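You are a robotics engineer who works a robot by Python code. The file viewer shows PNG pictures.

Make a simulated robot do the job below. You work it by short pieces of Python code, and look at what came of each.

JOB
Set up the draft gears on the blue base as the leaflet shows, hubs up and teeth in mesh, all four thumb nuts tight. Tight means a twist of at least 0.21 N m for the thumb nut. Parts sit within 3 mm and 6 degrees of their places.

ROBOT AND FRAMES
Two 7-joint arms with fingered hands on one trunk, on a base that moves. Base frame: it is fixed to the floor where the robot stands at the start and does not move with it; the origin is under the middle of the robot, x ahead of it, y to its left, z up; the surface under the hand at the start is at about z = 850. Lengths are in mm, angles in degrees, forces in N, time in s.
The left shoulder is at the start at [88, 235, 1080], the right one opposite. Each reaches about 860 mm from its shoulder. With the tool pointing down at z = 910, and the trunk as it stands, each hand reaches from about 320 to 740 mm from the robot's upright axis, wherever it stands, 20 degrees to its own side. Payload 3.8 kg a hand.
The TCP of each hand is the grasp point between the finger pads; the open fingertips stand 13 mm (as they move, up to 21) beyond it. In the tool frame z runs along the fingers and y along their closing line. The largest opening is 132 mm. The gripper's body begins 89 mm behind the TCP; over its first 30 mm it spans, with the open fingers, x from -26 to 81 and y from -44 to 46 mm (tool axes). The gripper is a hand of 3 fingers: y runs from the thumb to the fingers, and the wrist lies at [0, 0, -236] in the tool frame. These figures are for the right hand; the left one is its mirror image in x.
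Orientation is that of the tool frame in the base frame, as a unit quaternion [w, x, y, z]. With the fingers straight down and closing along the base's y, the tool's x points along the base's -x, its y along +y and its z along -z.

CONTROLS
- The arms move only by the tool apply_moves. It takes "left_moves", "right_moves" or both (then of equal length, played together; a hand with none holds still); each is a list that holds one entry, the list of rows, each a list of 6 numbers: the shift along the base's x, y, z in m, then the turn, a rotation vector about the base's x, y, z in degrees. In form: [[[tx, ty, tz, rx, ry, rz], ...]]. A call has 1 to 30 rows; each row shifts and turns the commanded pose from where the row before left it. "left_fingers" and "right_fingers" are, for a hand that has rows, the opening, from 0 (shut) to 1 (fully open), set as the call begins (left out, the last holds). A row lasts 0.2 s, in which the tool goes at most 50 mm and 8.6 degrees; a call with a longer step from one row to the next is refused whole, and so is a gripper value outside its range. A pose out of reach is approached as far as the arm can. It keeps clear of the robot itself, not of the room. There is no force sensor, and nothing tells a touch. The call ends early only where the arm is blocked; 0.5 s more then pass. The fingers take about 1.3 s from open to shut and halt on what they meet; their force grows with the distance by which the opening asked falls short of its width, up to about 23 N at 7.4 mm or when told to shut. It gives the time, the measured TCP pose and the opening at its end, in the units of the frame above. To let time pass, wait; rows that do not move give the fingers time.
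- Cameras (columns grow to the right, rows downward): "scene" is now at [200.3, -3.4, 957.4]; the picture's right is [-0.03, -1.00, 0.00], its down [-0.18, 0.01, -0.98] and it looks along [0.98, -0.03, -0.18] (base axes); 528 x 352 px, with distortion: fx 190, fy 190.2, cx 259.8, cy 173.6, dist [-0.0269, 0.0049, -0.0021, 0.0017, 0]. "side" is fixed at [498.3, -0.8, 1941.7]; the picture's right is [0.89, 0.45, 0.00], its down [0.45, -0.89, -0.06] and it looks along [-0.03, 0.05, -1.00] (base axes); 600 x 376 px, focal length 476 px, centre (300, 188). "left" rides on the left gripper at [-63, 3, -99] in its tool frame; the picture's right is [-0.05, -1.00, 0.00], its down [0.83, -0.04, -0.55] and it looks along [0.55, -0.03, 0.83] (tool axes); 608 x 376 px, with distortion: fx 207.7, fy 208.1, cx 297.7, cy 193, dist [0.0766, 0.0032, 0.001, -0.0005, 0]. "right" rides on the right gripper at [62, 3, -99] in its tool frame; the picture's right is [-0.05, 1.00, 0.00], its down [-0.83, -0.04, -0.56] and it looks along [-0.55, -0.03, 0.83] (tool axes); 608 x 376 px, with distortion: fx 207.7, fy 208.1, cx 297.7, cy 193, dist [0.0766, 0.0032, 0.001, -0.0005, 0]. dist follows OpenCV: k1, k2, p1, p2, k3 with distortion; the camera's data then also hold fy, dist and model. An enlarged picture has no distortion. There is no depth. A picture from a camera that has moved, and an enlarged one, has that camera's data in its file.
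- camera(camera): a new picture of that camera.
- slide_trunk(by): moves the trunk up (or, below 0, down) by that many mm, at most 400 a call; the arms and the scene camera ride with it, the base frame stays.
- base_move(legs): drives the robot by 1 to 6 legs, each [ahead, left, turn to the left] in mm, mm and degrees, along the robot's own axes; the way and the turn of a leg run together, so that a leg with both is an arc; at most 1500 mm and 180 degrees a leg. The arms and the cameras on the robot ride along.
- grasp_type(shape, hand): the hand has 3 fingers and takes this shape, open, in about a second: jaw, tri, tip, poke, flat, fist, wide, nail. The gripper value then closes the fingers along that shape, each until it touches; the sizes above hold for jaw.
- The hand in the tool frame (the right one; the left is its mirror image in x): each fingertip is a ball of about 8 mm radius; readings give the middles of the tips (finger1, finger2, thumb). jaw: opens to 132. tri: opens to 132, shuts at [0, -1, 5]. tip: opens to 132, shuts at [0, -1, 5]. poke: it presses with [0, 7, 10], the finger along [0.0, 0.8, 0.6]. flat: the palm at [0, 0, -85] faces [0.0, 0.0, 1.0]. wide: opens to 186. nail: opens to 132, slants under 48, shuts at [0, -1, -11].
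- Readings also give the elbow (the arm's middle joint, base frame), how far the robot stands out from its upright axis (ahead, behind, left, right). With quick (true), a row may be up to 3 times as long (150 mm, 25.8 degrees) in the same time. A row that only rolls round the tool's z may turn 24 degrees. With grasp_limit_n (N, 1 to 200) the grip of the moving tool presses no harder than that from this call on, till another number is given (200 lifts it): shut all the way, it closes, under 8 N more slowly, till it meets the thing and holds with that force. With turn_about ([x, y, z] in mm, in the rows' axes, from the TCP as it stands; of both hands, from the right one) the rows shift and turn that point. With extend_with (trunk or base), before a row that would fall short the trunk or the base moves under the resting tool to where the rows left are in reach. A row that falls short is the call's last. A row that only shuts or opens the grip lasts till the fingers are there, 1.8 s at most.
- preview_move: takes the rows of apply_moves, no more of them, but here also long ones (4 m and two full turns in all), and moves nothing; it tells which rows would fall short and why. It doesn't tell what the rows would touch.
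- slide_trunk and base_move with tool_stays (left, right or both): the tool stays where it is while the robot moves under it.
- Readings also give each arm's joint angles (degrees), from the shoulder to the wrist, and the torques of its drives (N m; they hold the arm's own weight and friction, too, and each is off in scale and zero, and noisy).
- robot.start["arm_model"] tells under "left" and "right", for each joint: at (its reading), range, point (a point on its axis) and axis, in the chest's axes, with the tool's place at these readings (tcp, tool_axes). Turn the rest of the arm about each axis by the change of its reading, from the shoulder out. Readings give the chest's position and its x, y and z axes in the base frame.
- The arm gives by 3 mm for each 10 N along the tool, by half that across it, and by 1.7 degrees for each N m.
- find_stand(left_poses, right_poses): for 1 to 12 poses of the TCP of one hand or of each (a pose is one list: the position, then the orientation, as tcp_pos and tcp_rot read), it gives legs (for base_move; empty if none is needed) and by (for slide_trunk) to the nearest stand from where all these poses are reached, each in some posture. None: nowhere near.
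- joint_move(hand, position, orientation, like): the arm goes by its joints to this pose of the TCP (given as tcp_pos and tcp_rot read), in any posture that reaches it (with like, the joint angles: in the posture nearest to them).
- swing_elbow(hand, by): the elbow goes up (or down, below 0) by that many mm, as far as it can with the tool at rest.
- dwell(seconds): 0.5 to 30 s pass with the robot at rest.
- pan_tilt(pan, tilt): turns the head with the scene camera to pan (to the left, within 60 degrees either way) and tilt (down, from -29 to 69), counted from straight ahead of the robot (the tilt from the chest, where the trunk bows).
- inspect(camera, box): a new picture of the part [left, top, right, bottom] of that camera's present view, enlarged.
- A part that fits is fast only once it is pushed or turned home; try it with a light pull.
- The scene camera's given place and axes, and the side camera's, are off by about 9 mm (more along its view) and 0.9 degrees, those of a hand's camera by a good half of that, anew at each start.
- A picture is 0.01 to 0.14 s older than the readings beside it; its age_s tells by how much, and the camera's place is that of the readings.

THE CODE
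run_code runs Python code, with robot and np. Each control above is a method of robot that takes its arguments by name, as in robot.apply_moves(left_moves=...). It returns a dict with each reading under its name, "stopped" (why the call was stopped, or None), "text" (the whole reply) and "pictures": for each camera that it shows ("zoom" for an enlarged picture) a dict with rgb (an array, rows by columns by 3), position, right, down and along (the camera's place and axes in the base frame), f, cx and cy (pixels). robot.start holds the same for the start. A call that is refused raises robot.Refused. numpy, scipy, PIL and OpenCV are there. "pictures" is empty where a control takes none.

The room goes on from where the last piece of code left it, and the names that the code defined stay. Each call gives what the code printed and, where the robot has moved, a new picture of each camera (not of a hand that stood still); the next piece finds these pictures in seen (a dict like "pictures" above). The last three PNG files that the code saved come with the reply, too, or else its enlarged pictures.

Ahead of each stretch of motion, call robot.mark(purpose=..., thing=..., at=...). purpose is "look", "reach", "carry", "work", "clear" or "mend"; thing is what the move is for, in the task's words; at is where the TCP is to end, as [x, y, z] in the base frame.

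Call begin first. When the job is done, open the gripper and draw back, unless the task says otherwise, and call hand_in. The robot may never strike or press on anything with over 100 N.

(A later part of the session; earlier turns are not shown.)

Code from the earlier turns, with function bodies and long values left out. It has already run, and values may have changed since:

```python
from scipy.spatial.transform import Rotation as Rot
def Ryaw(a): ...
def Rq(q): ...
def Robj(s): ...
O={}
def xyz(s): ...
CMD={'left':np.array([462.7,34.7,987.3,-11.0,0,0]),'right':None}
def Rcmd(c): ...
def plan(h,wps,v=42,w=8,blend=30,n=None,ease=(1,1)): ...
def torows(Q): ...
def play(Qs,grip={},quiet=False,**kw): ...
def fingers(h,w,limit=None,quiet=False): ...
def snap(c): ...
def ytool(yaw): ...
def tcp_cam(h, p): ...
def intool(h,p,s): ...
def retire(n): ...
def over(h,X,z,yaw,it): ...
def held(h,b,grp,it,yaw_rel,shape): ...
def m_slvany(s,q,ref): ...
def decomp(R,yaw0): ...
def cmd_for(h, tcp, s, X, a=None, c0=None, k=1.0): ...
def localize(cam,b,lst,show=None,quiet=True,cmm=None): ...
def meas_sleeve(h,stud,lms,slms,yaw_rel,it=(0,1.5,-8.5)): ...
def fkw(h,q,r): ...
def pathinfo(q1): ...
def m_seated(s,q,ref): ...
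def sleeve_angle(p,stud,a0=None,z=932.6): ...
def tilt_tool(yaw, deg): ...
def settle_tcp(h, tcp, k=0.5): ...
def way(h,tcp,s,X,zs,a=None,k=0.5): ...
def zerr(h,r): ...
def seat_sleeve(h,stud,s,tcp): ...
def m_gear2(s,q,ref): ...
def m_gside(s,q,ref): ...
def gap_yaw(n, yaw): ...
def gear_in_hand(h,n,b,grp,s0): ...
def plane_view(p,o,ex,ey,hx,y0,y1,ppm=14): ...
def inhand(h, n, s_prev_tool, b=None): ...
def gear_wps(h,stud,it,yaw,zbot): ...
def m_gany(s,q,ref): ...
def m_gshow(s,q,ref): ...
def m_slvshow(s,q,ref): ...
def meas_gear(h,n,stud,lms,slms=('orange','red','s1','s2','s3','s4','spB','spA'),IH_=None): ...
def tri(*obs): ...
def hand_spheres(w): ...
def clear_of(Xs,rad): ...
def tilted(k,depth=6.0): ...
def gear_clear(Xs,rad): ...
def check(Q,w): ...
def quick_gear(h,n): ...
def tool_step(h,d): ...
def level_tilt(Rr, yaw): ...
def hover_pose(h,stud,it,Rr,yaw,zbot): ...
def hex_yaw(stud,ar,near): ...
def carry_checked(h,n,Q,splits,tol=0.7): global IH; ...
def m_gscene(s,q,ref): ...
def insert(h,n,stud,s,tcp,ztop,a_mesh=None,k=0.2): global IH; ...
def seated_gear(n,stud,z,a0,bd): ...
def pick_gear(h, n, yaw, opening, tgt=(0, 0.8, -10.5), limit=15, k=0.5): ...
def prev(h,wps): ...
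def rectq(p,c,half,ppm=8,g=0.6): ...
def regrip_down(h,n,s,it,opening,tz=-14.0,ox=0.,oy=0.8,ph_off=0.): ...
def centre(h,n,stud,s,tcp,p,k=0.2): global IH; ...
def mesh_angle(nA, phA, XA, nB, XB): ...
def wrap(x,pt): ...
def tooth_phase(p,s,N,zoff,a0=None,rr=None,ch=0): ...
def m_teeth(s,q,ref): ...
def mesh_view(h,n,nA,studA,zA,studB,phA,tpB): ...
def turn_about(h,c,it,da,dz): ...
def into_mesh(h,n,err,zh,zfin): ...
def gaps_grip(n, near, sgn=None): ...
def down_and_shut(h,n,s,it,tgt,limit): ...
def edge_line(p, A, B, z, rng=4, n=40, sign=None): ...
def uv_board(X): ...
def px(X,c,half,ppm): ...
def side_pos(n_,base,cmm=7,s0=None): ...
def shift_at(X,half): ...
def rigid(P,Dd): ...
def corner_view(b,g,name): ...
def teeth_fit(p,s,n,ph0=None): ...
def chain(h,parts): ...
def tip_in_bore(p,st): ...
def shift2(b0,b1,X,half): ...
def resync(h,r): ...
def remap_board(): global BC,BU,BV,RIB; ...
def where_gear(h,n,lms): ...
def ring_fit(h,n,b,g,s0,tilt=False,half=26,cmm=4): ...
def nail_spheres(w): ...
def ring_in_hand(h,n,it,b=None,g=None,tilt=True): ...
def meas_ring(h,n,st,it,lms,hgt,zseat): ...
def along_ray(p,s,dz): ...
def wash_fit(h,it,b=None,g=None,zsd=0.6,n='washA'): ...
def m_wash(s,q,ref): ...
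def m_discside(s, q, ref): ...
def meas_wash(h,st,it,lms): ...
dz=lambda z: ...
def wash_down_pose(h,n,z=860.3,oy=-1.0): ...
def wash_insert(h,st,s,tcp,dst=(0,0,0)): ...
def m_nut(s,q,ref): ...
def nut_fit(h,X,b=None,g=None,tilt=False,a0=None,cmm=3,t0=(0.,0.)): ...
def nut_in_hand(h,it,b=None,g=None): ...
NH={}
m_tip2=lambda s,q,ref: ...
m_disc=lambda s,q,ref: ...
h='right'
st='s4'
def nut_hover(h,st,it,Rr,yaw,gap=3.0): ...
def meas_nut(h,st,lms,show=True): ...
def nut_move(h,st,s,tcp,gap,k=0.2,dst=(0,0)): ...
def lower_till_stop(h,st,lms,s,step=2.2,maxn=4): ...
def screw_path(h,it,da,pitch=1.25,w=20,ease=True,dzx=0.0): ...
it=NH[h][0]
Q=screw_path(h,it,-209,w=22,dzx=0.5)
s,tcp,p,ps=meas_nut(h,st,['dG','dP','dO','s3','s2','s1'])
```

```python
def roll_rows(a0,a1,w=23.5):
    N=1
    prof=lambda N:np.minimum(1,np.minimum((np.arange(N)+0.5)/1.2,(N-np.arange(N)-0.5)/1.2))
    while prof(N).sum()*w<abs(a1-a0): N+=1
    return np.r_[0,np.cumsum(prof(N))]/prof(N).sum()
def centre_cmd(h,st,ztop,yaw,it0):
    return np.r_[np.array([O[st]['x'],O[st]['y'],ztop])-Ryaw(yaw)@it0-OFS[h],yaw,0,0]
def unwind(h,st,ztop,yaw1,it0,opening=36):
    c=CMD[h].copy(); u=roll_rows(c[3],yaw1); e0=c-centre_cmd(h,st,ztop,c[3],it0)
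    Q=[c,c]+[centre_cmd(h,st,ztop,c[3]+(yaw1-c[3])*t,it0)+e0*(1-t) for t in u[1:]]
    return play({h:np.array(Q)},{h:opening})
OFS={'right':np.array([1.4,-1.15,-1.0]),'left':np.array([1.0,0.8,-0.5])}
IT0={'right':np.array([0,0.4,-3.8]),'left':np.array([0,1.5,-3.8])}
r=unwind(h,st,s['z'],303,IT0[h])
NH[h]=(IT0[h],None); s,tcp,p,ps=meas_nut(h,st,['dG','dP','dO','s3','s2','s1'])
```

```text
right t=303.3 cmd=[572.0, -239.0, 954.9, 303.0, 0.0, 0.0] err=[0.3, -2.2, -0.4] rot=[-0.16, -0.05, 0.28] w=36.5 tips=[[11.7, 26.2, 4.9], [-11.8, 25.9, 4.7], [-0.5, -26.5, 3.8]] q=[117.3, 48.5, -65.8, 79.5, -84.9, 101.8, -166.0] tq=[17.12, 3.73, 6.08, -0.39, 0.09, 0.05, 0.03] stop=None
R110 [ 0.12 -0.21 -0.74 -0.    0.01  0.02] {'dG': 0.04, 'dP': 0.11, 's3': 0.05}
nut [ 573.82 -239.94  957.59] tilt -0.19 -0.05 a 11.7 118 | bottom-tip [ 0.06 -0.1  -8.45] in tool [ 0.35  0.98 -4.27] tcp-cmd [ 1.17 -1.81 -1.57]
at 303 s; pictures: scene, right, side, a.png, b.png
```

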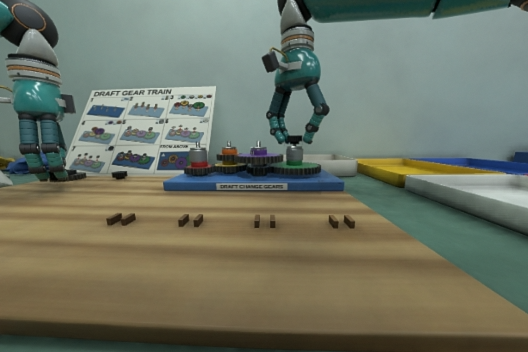

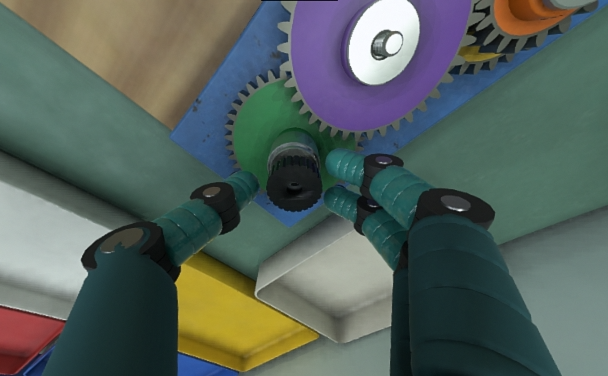

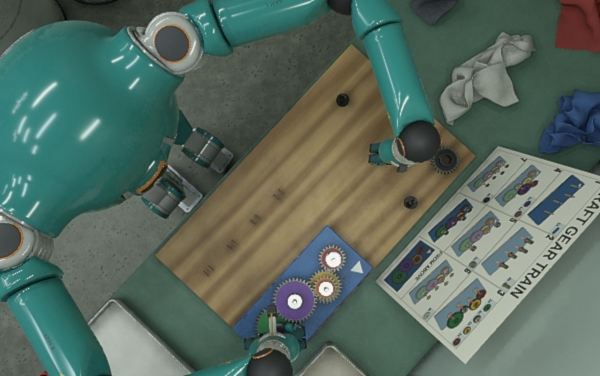

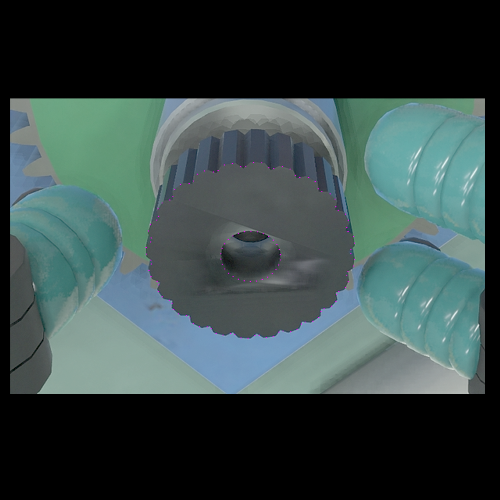

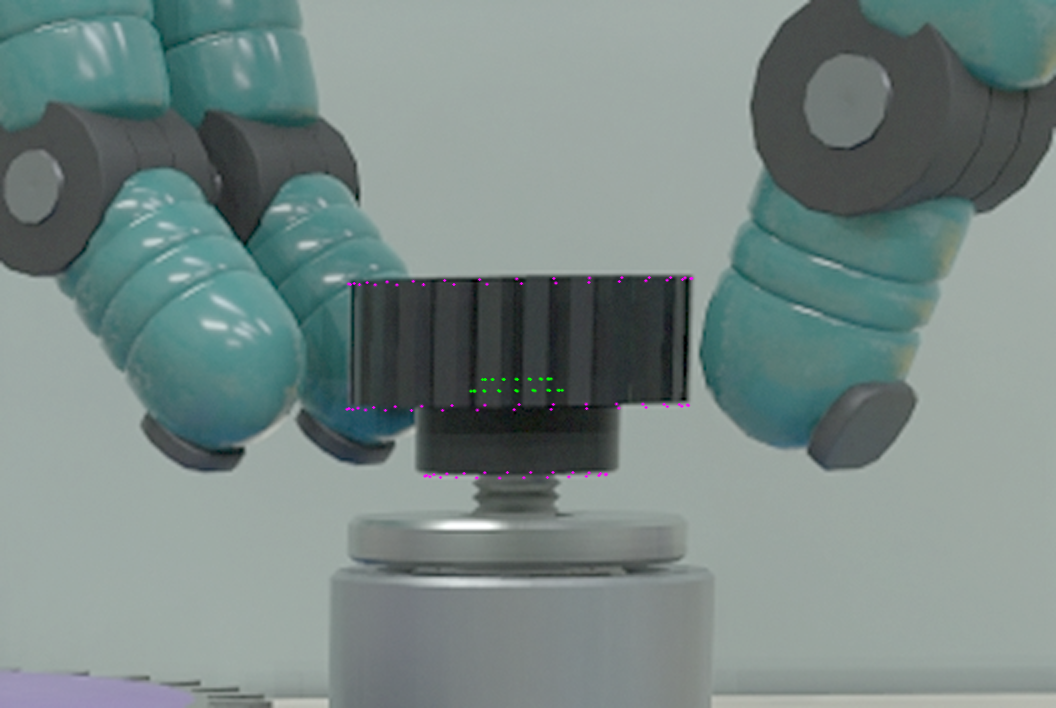

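```python
def stroke(h,da,it0,limit=10,w=23.0,close=True,dzx=0.0):
    Q=screw_path(h,it0,da,w=w,dzx=dzx)
    if close: Q=np.vstack([Q[:1],Q])
    return play({h:Q},{h:0},grasp_limit_n=limit)
LM4=['dG','dP','dO','s3','s2','s1']
for k in range(2):
    r=stroke(h,-334,IT0[h])
    s,tcp,p,ps=meas_nut(h,st,LM4,show=False)
    r=unwind(h,st,s['z'],303,IT0[h])
    NH[h]=(IT0[h],None); s,tcp,p,ps=meas_nut(h,st,LM4)
    assert np.hypot(*(NH[h][0]-IT0[h])[:2])<1.8
```

```text
right t=308.0 cmd=[572.2, -239.1, 953.7, -31.0, 0.0, -0.0] err=[2.0, -2.2, -1.7] rot=[-0.25, -0.05, -0.32] w=22.0 tips=[[13.2, 17.7, 4.8], [-12.1, 18.1, 4.8], [-0.1, -19.9, 3.6]] q=[124.7, 50.4, -79.6, 79.4, -76.6, 93.8, 167.0] tq=[16.19, 4.14, 6.15, -0.85, 0.23, -0.32, 0.03] stop=None
R111 [ 1.07 -0.28 -0.02 -0.15 -0.1   0.13] {'dG': 0.1, 'dP': 0.21, 'dO': 0.12, 's3': 0.06, 's2': 0.09}
nut [ 574.   -239.83  956.34] tilt -0.18 -0.17 a 8.5 85 | bottom-tip [ 0.28  0.02 -9.69] in tool [ 0.18  0.72 -4.44] tcp-cmd [ 1.62 -1.47 -1.82]
right t=312.7 cmd=[572.0, -239.0, 953.5, 303.0, 0.0, 0.0] err=[0.1, -2.1, -1.4] rot=[0.15, -0.21, 0.18] w=35.3 tips=[[11.1, 25.4, 5.0], [-11.8, 26.2, 4.5], [0.7, -26.7, 4.4]] q=[116.2, 48.1, -64.6, 79.6, -85.8, 102.2, -165.9] tq=[16.23, 4.78, 5.87, 0.2, 0.03, -0.06, 0.04] stop=None
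R112 [ 0.75 -0.21 -0.71 -0.01 -0.04  0.06] {'dG': 0.07, 'dP': 0.11, 's3': 0.04}
nut [ 573.8  -239.92  956.4 ] tilt -0.14 -0.01 a 8.3 116 | bottom-tip [ 0.04 -0.07 -9.64] in tool [-0.11  0.15 -4.27] tcp-cmd [ 1.61 -0.94 -1.41]
right t=317.4 cmd=[572.2, -239.1, 952.4, -31.0, 0.0, -0.0] err=[0.3, -2.1, -1.4] rot=[-0.14, -0.08, -0.21] w=21.0 tips=[[11.8, 17.8, 5.0], [-11.9, 18.4, 5.4], [0.2, -19.1, 3.5]] q=[124.3, 50.5, -79.7, 79.6, -76.7, 93.4, 167.1] tq=[16.53, 4.07, 5.95, -0.61, 0.16, -0.1, 0.04] stop=None
R113 [ 0.45 -0.35 -0.97 -0.06 -0.02  0.12] {'dG': 0.09, 'dP': 0.18, 'dO': 0.08, 's3': 0.05, 's2': 0.09}
nut [ 573.74 -239.89  955.47] tilt -0.18 -0.09 a 6.0 87 | bottom-tip [ -0.    -0.05 -10.56] in tool [-0.03  1.05 -4.42] tcp-cmd [ 1.01 -1.69 -1.33]
right t=322.0 cmd=[572.0, -239.0, 952.7, 303.0, 0.0, 0.0] err=[-0.0, -1.9, -2.4] rot=[0.05, 0.1, -0.13] w=35.1 tips=[[12.4, 25.6, 5.2], [-12.8, 25.6, 5.7], [0.2, -27.1, 5.0]] q=[116.4, 48.2, -65.2, 79.5, -85.3, 101.8, -165.7] tq=[16.39, 4.25, 6.05, 0.09, -0.03, -0.02, -0.02] stop=None
R114 [ 0.68 -0.25  0.04 -0.02  0.   -0.04] {'dG': 0.03, 'dP': 0.07, 's3': 0.1}
nut [ 573.91 -240.01  955.25] tilt -0.08 -0.02 a 6.1 119 | bottom-tip [  0.14  -0.13 -10.79] in tool [ 0.03  0.45 -4.47] tcp-cmd [ 1.51 -1.3  -1.9 ]
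at 322 s; pictures: scene, side, a.png, b.png
```

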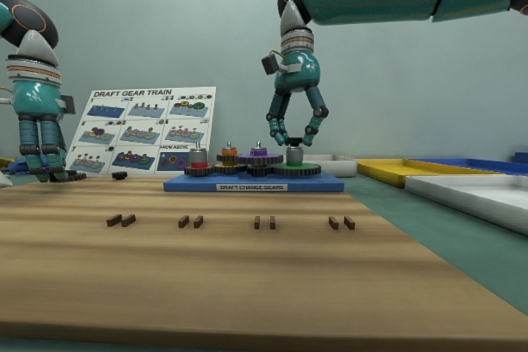

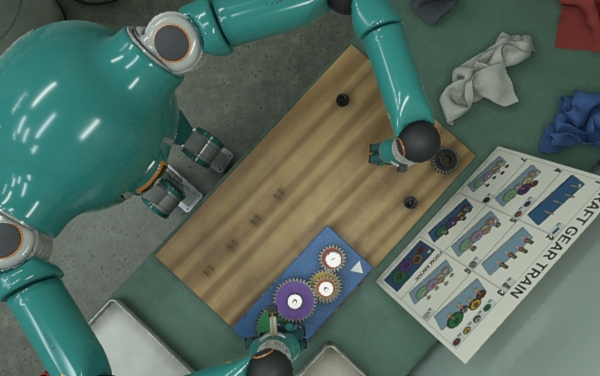

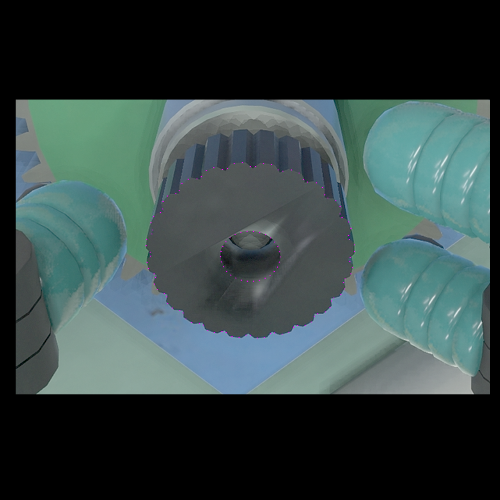

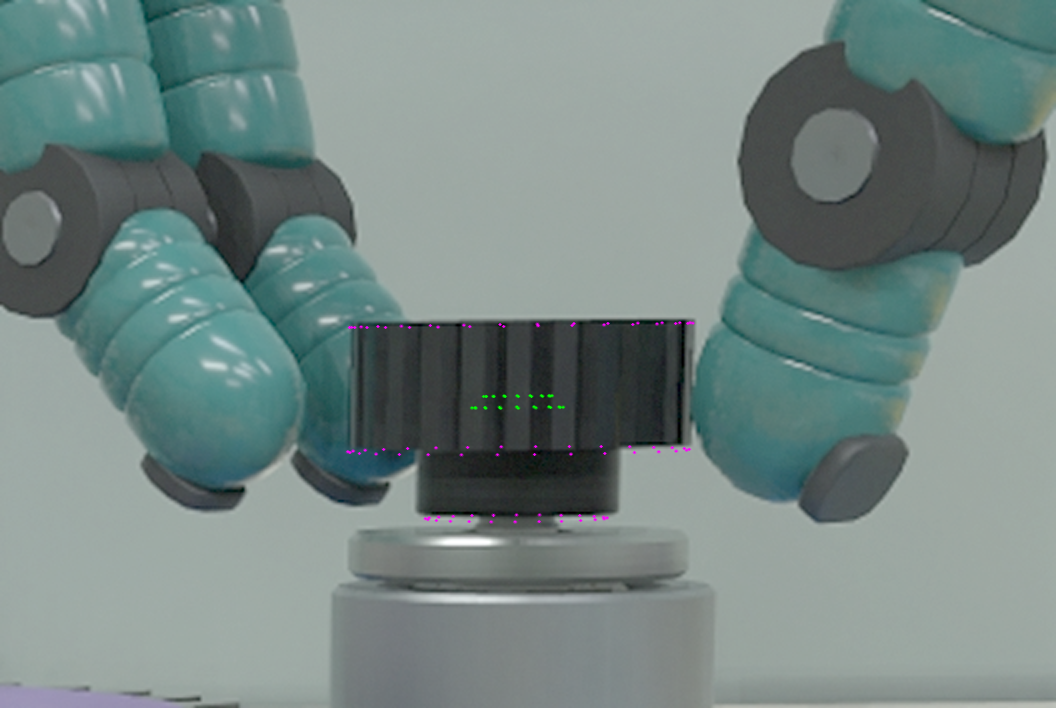

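```python
a0=s['a']; y0=CMD[h][3]
r=stroke(h,-334,IT0[h])
s,tcp,p,ps=meas_nut(h,st,LM4); print('lag (mod 15)',round(wrap(s['a']-(a0+CMD[h][3]-y0),15),2))
```

```text
right t=326.3 cmd=[572.2, -239.1, 951.5, -31.0, 0.0, -0.0] err=[2.6, -2.1, -0.7] rot=[0.03, 0.11, -0.21] w=22.4 tips=[[11.8, 17.9, 5.4], [-12.2, 17.9, 5.5], [0.3, -20.3, 3.6]] q=[123.2, 50.4, -78.3, 79.7, -77.6, 93.8, 167.1] tq=[16.19, 3.34, 5.11, -0.93, 0.35, 0.34, 0.05] stop=None
R115 [-0.06 -1.04 -0.21 -0.12  0.02  0.09] {'dG': 0.04, 'dP': 0.17, 'dO': 0.06, 's3': 0.08, 's2': 0.06}
nut [ 573.7  -239.93  954.25] tilt -0.18 -0.2 a 8.7 90 | bottom-tip [-1.000e-02 -9.000e-02 -1.178e+01] in tool [ 0.07  0.72 -4.36] tcp-cmd [ 1.24 -1.5  -1.62]
lag (mod 15) 6.57
at 326 s; pictures: scene, right, side, a.png, b.png
```

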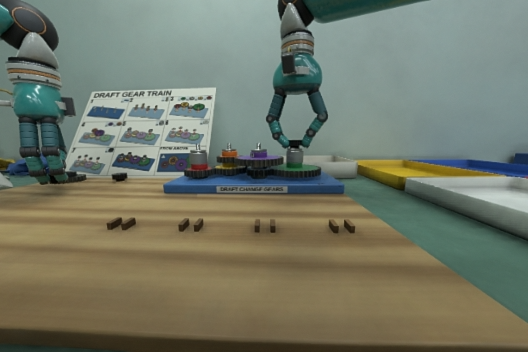

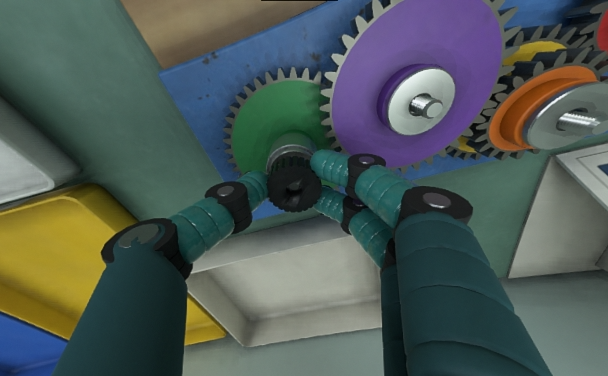

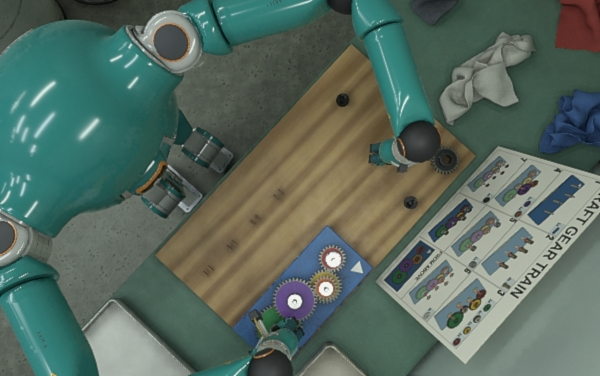

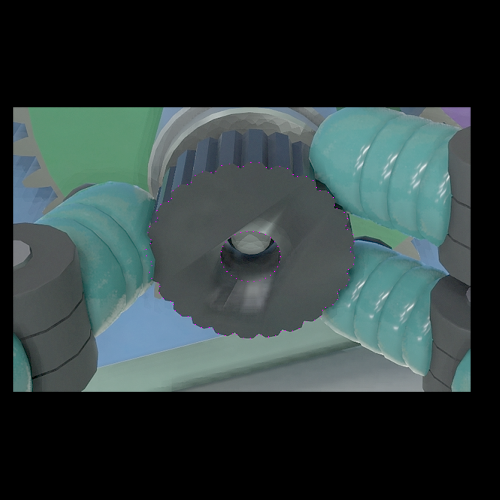

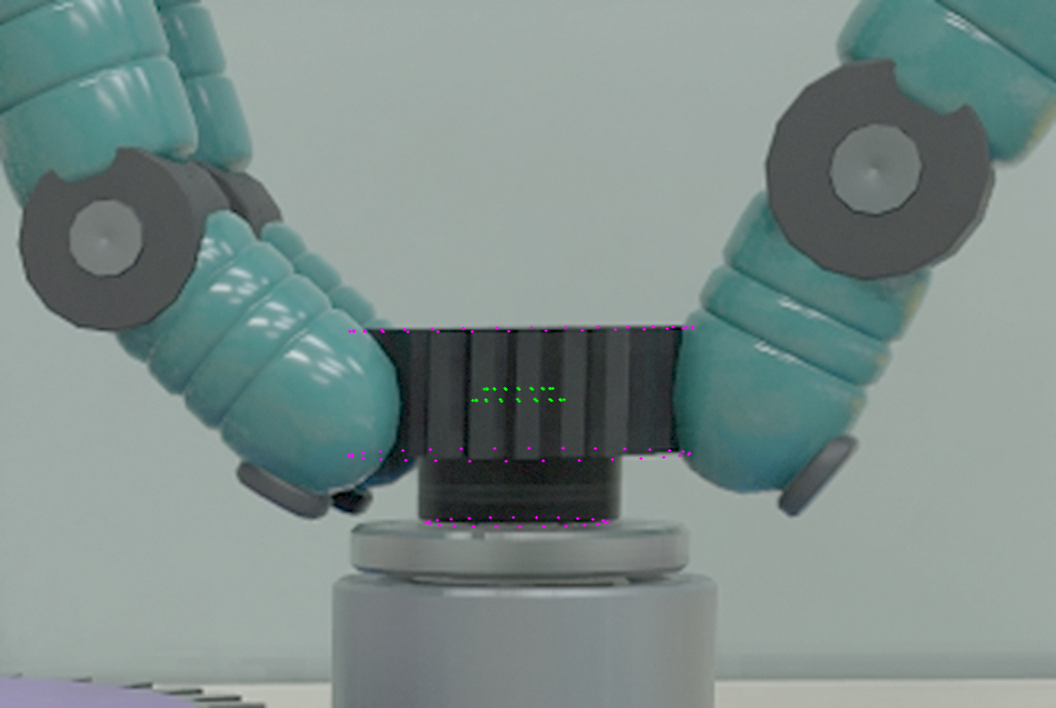

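```python
r=unwind(h,st,s['z'],230,IT0[h])
NH[h]=(IT0[h],None); s,tcp,p,ps=meas_nut(h,st,LM4,show=False)
def nut_angle(h,st,a_guess,z):
    b=snap(h); t,Rt=tcp_cam(h,b); p_,s_=nut_fit(h,t+Rt@NH[h][0],b,None,a0=None,cmm=2); return s_
def tighten_steps(h,st,s,steps,limit,stop=0.13,first=True):
    a_prev=s['a']; log=[]
    for da in steps:
        y0=CMD[h][3]; Q=screw_path(h,IT0[h],da,w=20)
        if first: Q=np.vstack([Q[:1],Q[:1],Q]); first=False
        r=play({h:Q},{h:0},quiet=True,grasp_limit_n=limit); s_=nut_angle(h,st,0,0)
        lag=wrap(s_['a']-(a_prev+da)-3,15)+3; a_prev=s_['a']; tq=r[h+'_joint torques'][6]-TQ0[h]
        print('yaw',round(CMD[h][3]),'tq7',round(tq,2),'lag',round(lag,1),'nut a',round(s_['a'],1),'w',r[h+'_width'],'roterr',np.round(Rot.from_matrix(Rq(r[h+'_tcp_rot'])@Rcmd(CMD[h]).T).as_rotvec(degrees=True),2),r[h+'_fingertips'])
        if abs(tq)>stop: break
    return r,s_
TQ0={'right':0.01,'left':0.15}
robot.mark(purpose='work',thing='tighten the thumb nut on the fourth stud',at=[573.,-239.,950.])
r,s=tighten_steps(h,st,s,[-55,-35,-35,-35,-35],16)
s,tcp,p,ps=meas_nut(h,st,LM4)
```

```text
right t=330.4 cmd=[572.1, -238.5, 951.5, 230.0, 0.0, 0.0] err=[1.2, -2.7, -1.3] rot=[0.01, 0.26, -0.2] w=36.2 tips=[[12.0, 25.2, 5.3], [-12.1, 26.0, 5.2], [0.5, -27.0, 3.8]] q=[117.6, 48.5, -67.6, 79.1, -83.9, 100.5, -93.0] tq=[16.14, 3.79, 5.66, 0.05, -0.05, -0.14, 0.03] stop=None
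R116 [ 1.08 -0.93 -0.49 -0.07 -0.09  0.06] {'dG': 0.05, 'dP': 0.11, 's3': 0.1}
nut [ 573.68 -239.92  954.24] tilt -0.06 -0.11 a 8.3 116 | bottom-tip [ -0.05  -0.04 -11.8 ] in tool [ 0.89 -0.45 -4.1 ] tcp-cmd [ 1.39 -2.4  -1.31]
yaw 175 tq7 0.05 lag 0.0 nut a -1.7 w 21.4 roterr [0.24 0.33 0.07] [[11.4, 17.7, 5.4], [-11.8, 17.1, 4.8], [0.3, -20.1, 3.5]]
yaw 140 tq7 0.04 lag -0.4 nut a 7.9 w 21.3 roterr [ 0.07 -0.15 -0.35] [[11.4, 17.7, 5.4], [-11.8, 17.1, 4.8], [0.3, -20.1, 3.5]]
yaw 105 tq7 0.05 lag 0.3 nut a 3.2 w 21.3 roterr [ 0.02 -0.16 -0.3 ] [[11.4, 17.7, 5.4], [-11.8, 17.1, 4.8], [0.3, -20.1, 3.5]]
yaw 70 tq7 0.16 lag 5.0 nut a 3.2 w 21.3 roterr [ 0.1  -0.35 -0.2 ] [[11.4, 17.7, 5.4], [-11.8, 17.1, 4.8], [0.3, -20.1, 3.5]]
R117 [ 1.42 -0.09 -1.05 -0.14 -0.05  0.09] {'dG': 0.09, 'dP': 0.27, 'dO': 0.15, 's3': 0.14, 's2': 0.08, 's1': 0.04}
nut [ 573.7  -239.99  953.69] tilt 0.12 -0.11 a 3.3 84 | bottom-tip [ -0.03  -0.06 -12.34] in tool [ 0.85  0.61 -4.64] tcp-cmd [ 1.86 -0.51 -1.84]
at 335 s; pictures: scene, right, side, a.png, b.png
```

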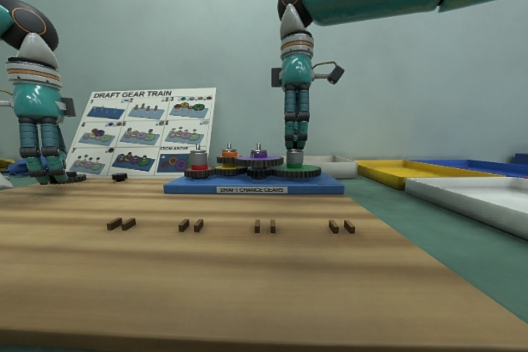

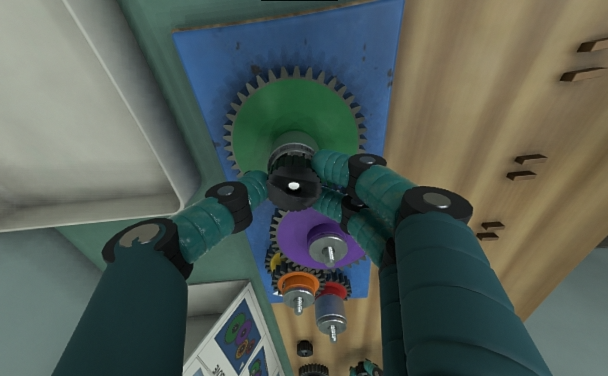

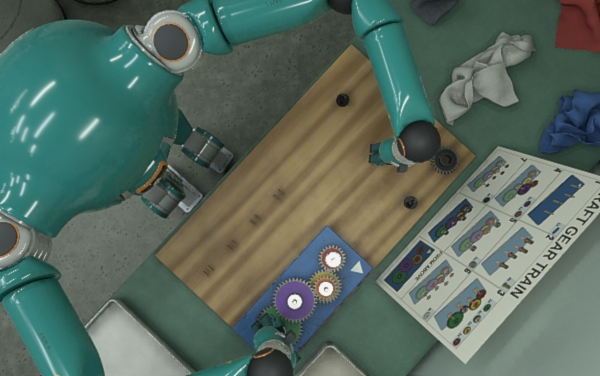

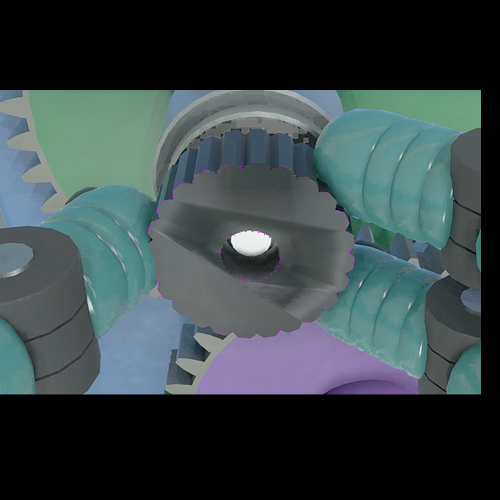

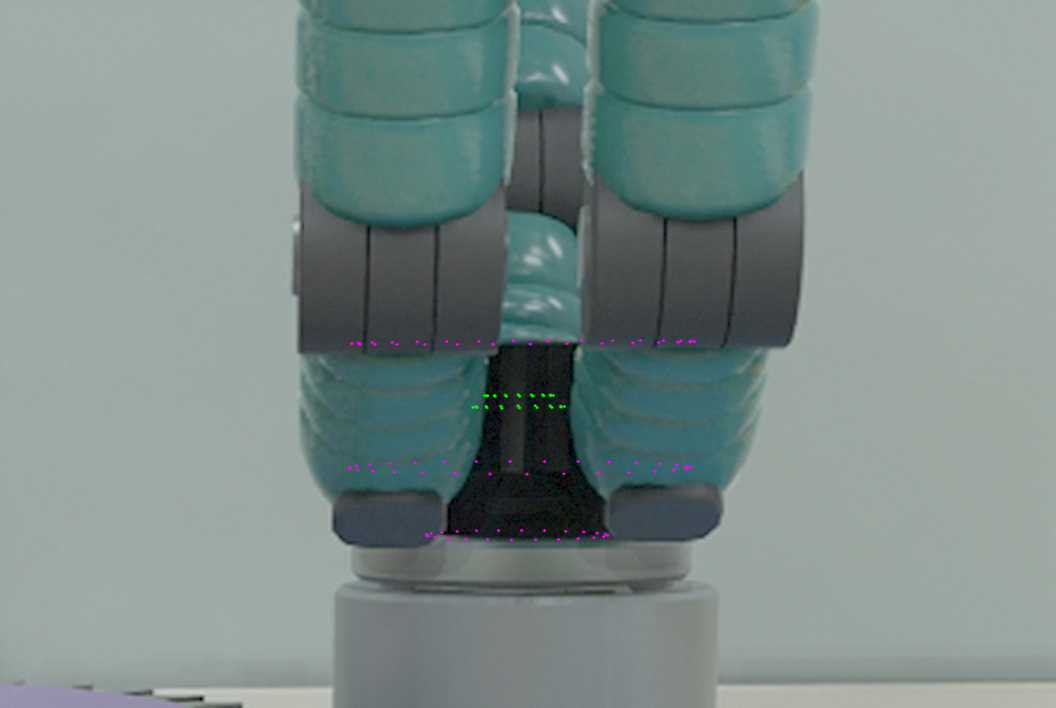

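```python
r,s=tighten_steps(h,st,s,[-8,-8,-8,-8,-8],200,stop=0.37,first=True)
```

```text
yaw 62 tq7 0.04 lag 6.7 nut a 2.0 w 21.5 roterr [-0.02  0.26  0.01] [[12.4, 16.9, 3.9], [-11.8, 17.1, 4.8], [0.3, -20.1, 3.5]]
yaw 54 tq7 0.18 lag 6.0 nut a -0.0 w 21.5 roterr [-0.26  0.25  0.16] [[12.4, 16.9, 3.9], [-12.2, 18.3, 4.5], [0.4, -18.6, 4.1]]
yaw 46 tq7 0.26 lag 3.0 nut a 10.0 w 21.5 roterr [-0.04  0.11  0.52] [[11.7, 16.2, 3.8], [-12.2, 18.3, 4.5], [0.4, -18.6, 4.1]]
yaw 38 tq7 0.32 lag 3.4 nut a 5.4 w 21.2 roterr [-0.29  0.14  0.28] [[11.7, 16.2, 3.8], [-12.8, 18.2, 5.7], [0.4, -18.6, 4.1]]
yaw 30 tq7 0.35 lag 3.5 nut a 0.9 w 20.9 roterr [-0.03  0.11  0.6 ] [[11.7, 16.2, 3.8], [-12.8, 18.2, 5.7], [0.4, -18.6, 4.1]]
at 338 s; pictures: scene, right, side, 1813_zoom.png, 1816_zoom.png, 1819_zoom.png
```

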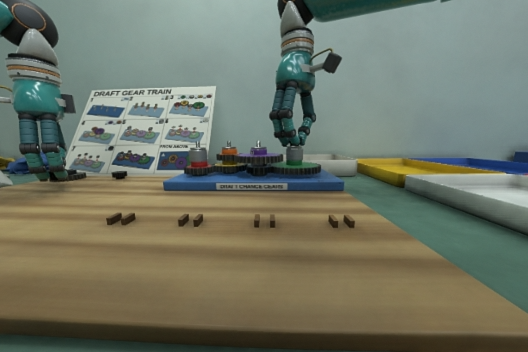

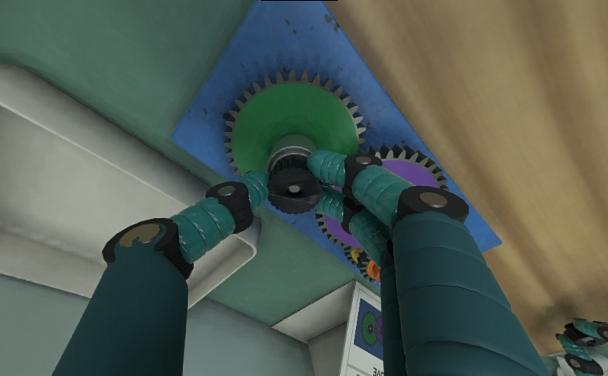

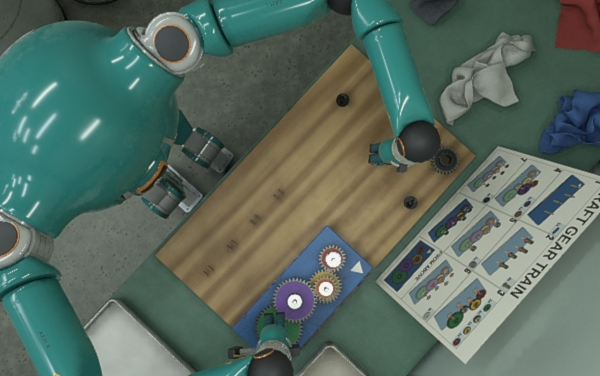

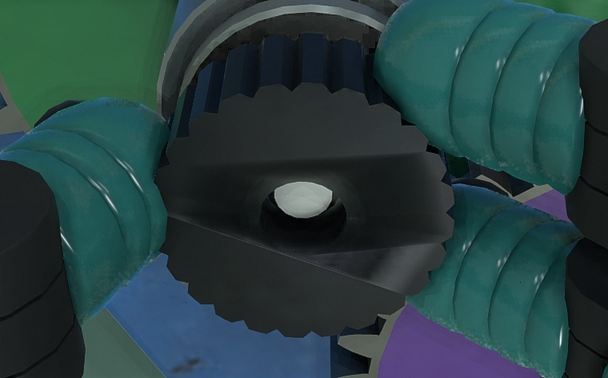

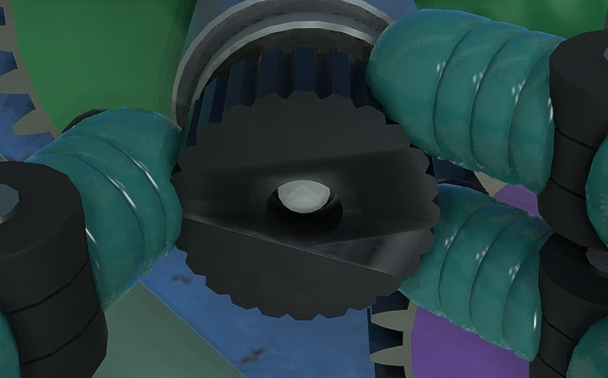

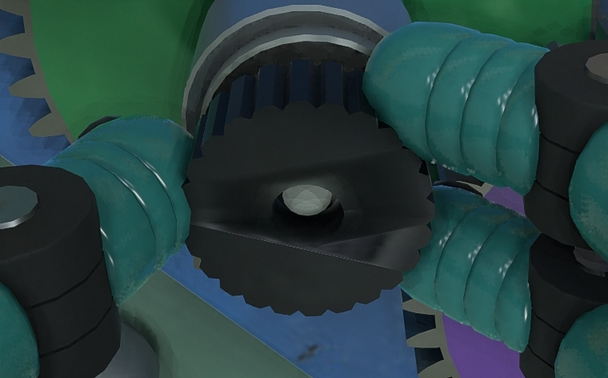

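```python
r,s=tighten_steps(h,st,s,[-9],200,stop=0.37,first=False)
print(r['right_joint torques'])
s,tcp,p,ps=meas_nut(h,st,LM4)
```

```text
yaw 21 tq7 0.23 lag 4.6 nut a 11.5 w 19.8 roterr [-0.15  0.2  -0.02] [[12.1, 14.4, 4.5], [-11.6, 20.1, 6.3], [0.4, -18.6, 4.1]]
[18.04, 3.58, 6.95, -1.63, -0.65, -1.74, 0.24]
R118 [ 0.2   1.15 -0.49 -0.01 -0.02  0.15] {'dG': 0.07, 'dP': 0.05, 's1': 0.01}
nut [ 573.78 -240.04  953.51] tilt 0.09 -0.11 a 1.7 82 | bottom-tip [  0.05  -0.11 -12.53] in tool [-3.55  0.73 -4.61] tcp-cmd [-1.79 -2.88 -1.82]
at 339 s; pictures: scene, right, side, a.png, b.png
```

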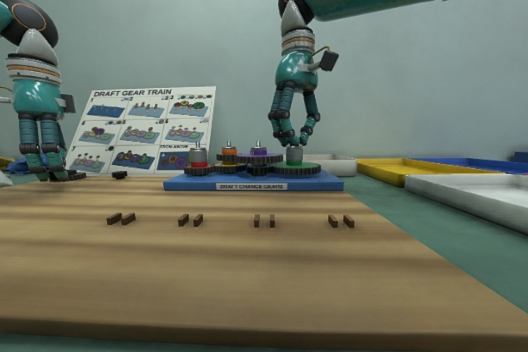

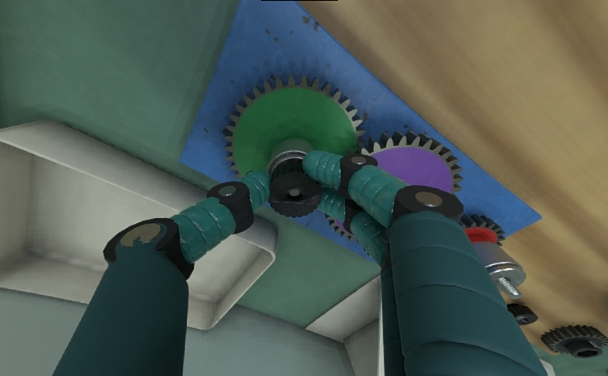

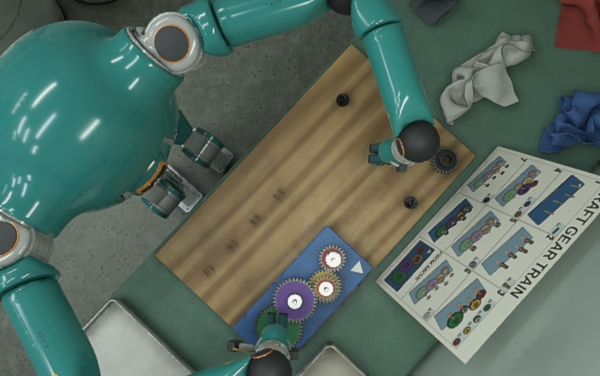

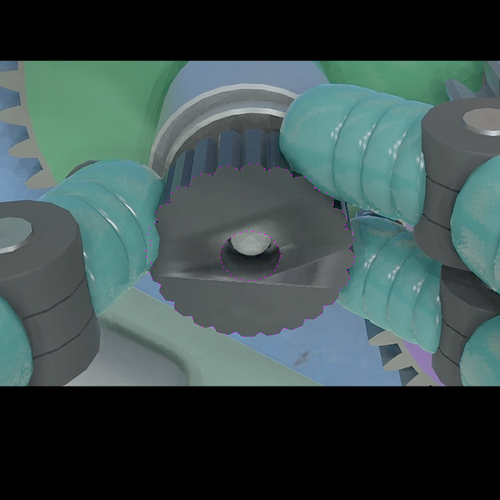

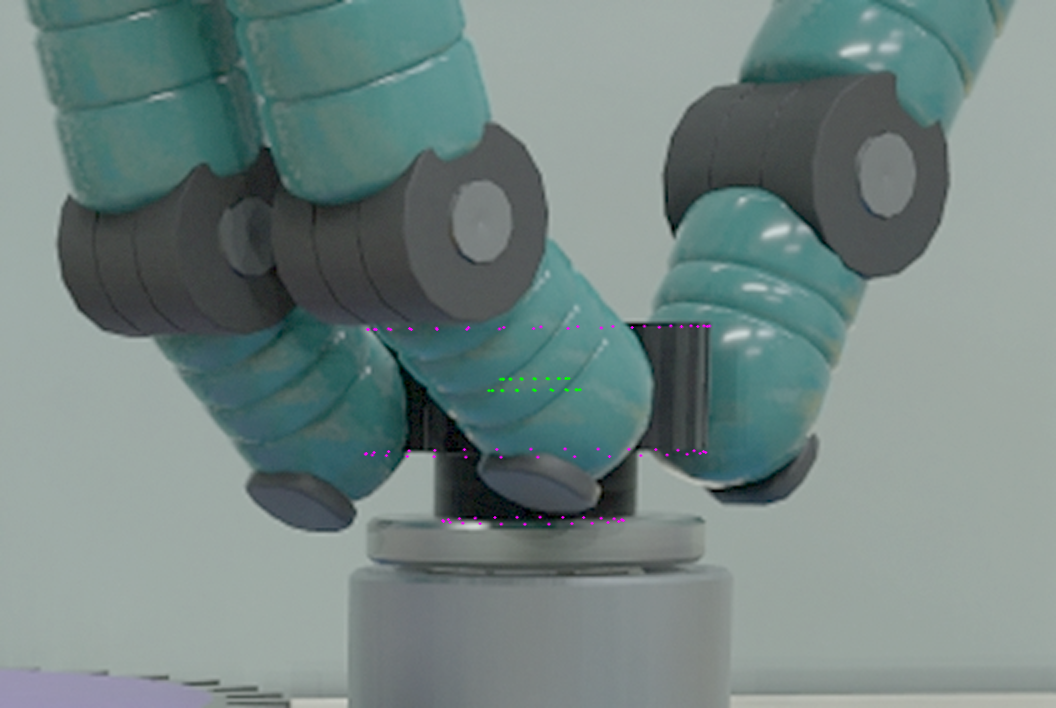

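```python
c=CMD['right'].copy()
robot.mark(purpose='clear',thing='thumb nut on the fourth stud',at=[420.,-320.,990.])
r=fingers('right',44,quiet=True,limit=12); assert r['right_width']>36
NH['right']=(IT0['right'],None); s,tcp,p,ps=meas_nut('right','s4',LM4,show=False); NUTA={'s4':(s['a'],s['z'])}
QR=chain('right',[([[c[0],c[1],982,c[3]]],dict(v=20,ease=(1,0))),([[530,-275,995,45],[420,-320,990,85]],dict(v=30,w=8,blend=30,ease=(0,1)))])
h='left'; st='s1'; p,s,it,Rr=nut_in_hand(h,NH[h][0]); NH[h]=(it,Rr); print(it.round(2),np.degrees(Rr[:2,2]).round(2))
H=nut_hover(h,st,it,Rr,185); c=CMD[h].copy()
QL=plan(h,[[620,140,945,130],[612,0,976,175]+H[4:],H[:2]+[973,184]+H[4:],H],v=30,w=8.2,blend=12); print(QL.round(0)[:,:4].tolist(),len(QR))
print(robot.preview_move(left_moves=[torows(QL)])['text'].split('\n')[0])
r=play({'right':QR[:3]},quiet=True)
robot.mark(purpose='carry',thing='thumb nut to the first stud',at=[float(v) for v in H[:3]])
r=play({'right':QR[2:],'left':QL})
LM1=['dR','dO','dP','dY','s2','s3']
s,tcp,p,ps=meas_nut(h,st,LM1)
```

```text
R119 [ 1.44 -0.24  0.38 -0.02 -0.08 -0.  ] {'dG': 0.03, 'dP': 0.01}
nut [ 573.83 -239.91  953.31] tilt 0.12 -0.3 a 2.5 119 | bottom-tip [  0.15   0.02 -12.73] in tool [-0.18  0.77 -4.12] tcp-cmd [ 1.43 -1.58 -1.53]
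[-0.09  2.35 -4.94] [-0.05  0.93]
[[624.0, 201.0, 897.0, 112.0], [624.0, 194.0, 903.0, 114.0], [622.0, 173.0, 919.0, 120.0], [621.0, 150.0, 937.0, 127.0], [619.0, 125.0, 948.0, 135.0], [618.0, 101.0, 954.0, 143.0], [616.0, 76.0, 959.0, 150.0], [615.0, 52.0, 965.0, 158.0], [614.0, 27.0, 970.0, 166.0], [612.0, 2.0, 975.0, 174.0], [610.0, -27.0, 974.0, 180.0], [609.0, -49.0, 971.0, 184.0], [609.0, -52.0, 964.0, 185.0]] 13
every row is in reach
right t=344.1 cmd=[420.0, -320.0, 990.0, 85.0, 0.0, 0.0] err=[0.0, -2.1, -0.4] rot=[0.15, -0.17, -0.27] w=44.2 tips=[[12.3, 30.1, 5.7], [-11.1, 29.8, 4.7], [-0.6, -30.6, 4.1]] q=[118.7, 79.0, -65.2, 115.9, -69.6, 99.4, 61.2] tq=[11.42, 2.25, 5.44, -1.78, -0.01, -0.02, 0.04] stop=None
left t=344.1 cmd=[609.1, -52.0, 964.4, 185.0, -0.9, -0.0] err=[1.3, -0.2, -0.2] rot=[-0.66, -0.38, 0.28] w=22.2 tips=[[-12.7, 17.4, 4.6], [11.3, 18.6, 4.6], [0.4, -19.8, 3.9]] q=[122.6, 50.2, -72.9, 79.3, -79.1, 96.9, 163.9] tq=[16.22, 2.28, 5.26, -0.13, 0.15, -0.05, 0.15] stop=None
L120 [ 0.88  1.69  0.95  0.01 -0.04 -0.02] {'dR': 0.04, 'dO': 0.09, 'dP': 0.08, 'dY': 0.06, 's3': 0.04}
nut [611.36 -54.61 969.58] tilt -0.72 -0.3 a 7.1 87 | bottom-tip [ 2.15 -0.95  3.53] in tool [ 0.05  2.34 -4.81] tcp-cmd [ 2.04 -0.41  0.34]
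at 344 s; pictures: scene, right, left, side, a.png, b.png
```

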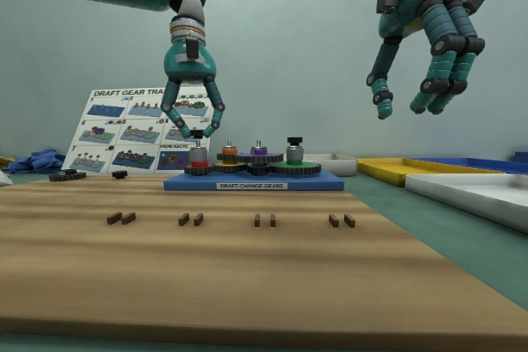

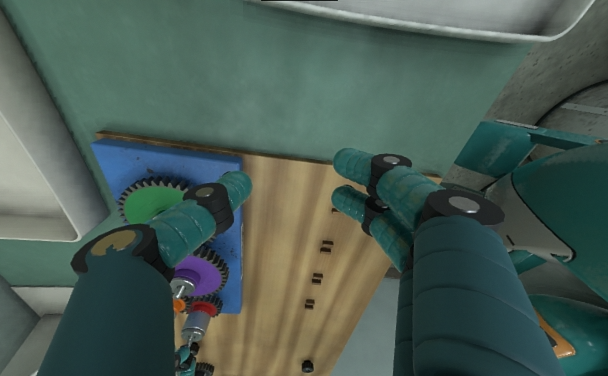

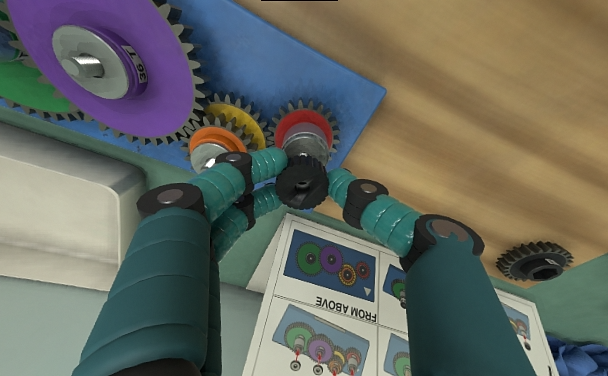

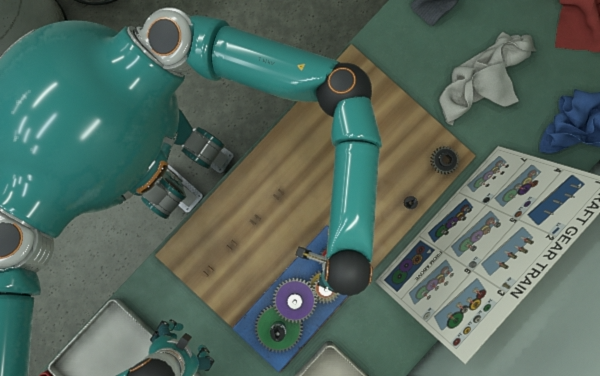

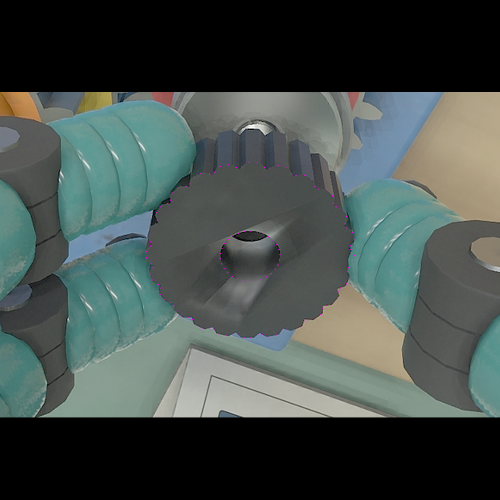

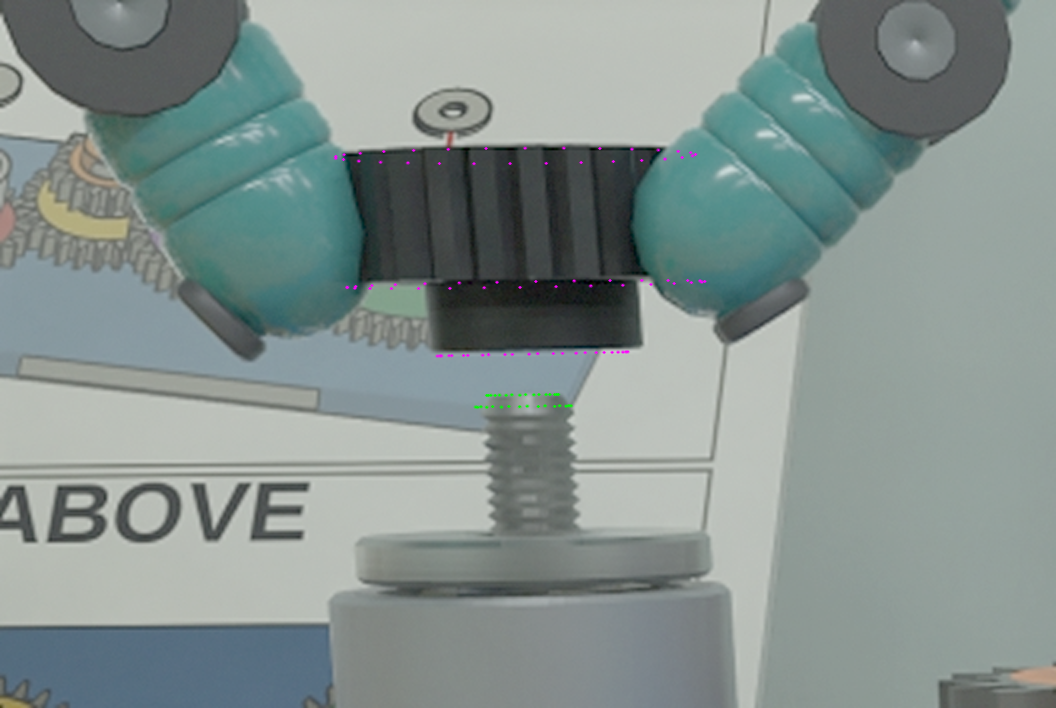

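```python
def level_cmd(h,s,k=0.7):
    c=CMD[h].copy(); it=NH[h][0]+[0,0,17]; X=c[:3]+Rcmd(c)@it; c[4]-=k*s['tx']; c[5]-=k*s['ty']; c[:3]=X-Rcmd(c)@it; return c-CMD[h]
def set_on_thread(h,st,s,tcp,lms):
    c=CMD[h].copy(); g_=nut_move(h,st,s,tcp,0.8)+level_cmd(h,s)
    r=play({h:np.array([c,g_])},quiet=True)
    s,tcp,p,ps=meas_nut(h,st,lms); bot=xyz(s)+Robj(s)@[0,0,-17]; d=(xyz(O[st])-bot); assert np.hypot(*d[:2])<1.3
    c=CMD[h].copy(); o=np.r_[d[:2],0,0,0,0]; D_=-d[2]+7.4+0.9
    robot.mark(purpose='work',thing='start the thumb nut on its stud',at=[float(c[0]),float(c[1]),float(c[2]-D_)])
    r=play({h:np.array([c,c+o+dz(-0.6),c+o+dz(-3.2),c+o+dz(-D_+2),c+o+dz(-D_)])})
    return meas_nut(h,st,lms)
s,tcp,p,ps=set_on_thread(h,st,s,tcp,LM1)
```

```text
L121 [ 1.3   1.15  0.07  0.07 -0.07 -0.05] {'dR': 0.04, 'dO': 0.05, 'dP': 0.09, 'dY': 0.1, 's3': 0.05}
nut [609.35 -53.79 966.08] tilt -0.19 0.06 a 7.1 88 | bottom-tip [0.04 0.03 0.03] in tool [ 0.02  2.33 -4.87] tcp-cmd [ 1.76 -0.23 -0.49]
left t=346.0 cmd=[607.3, -51.4, 953.3, 185.0, -0.4, 0.2] err=[-0.2, -1.1, 1.1] rot=[-0.6, -0.34, 0.39] w=22.2 tips=[[-12.7, 17.4, 4.6], [11.3, 18.6, 4.6], [0.4, -19.8, 3.9]] q=[121.7, 50.3, -73.2, 80.3, -79.5, 96.4, 164.3] tq=[14.95, 3.58, 4.59, 0.09, 0.34, 0.79, 0.16] stop=None
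L122 [ 1.62  0.59  0.29  0.03 -0.04 -0.05] {'dR': 0.09, 'dO': 0.05, 'dP': 0.09, 'dY': 0.04, 's3': 0.07}
nut [609.38 -53.97 958.71] tilt 0.08 -0.2 a 7.2 84 | bottom-tip [ 0.14 -0.07 -7.33] in tool [ 0.22  2.83 -4.91] tcp-cmd [1.57 0.1  0.43]
at 346 s; pictures: scene, left, side, a.png, b.png
```

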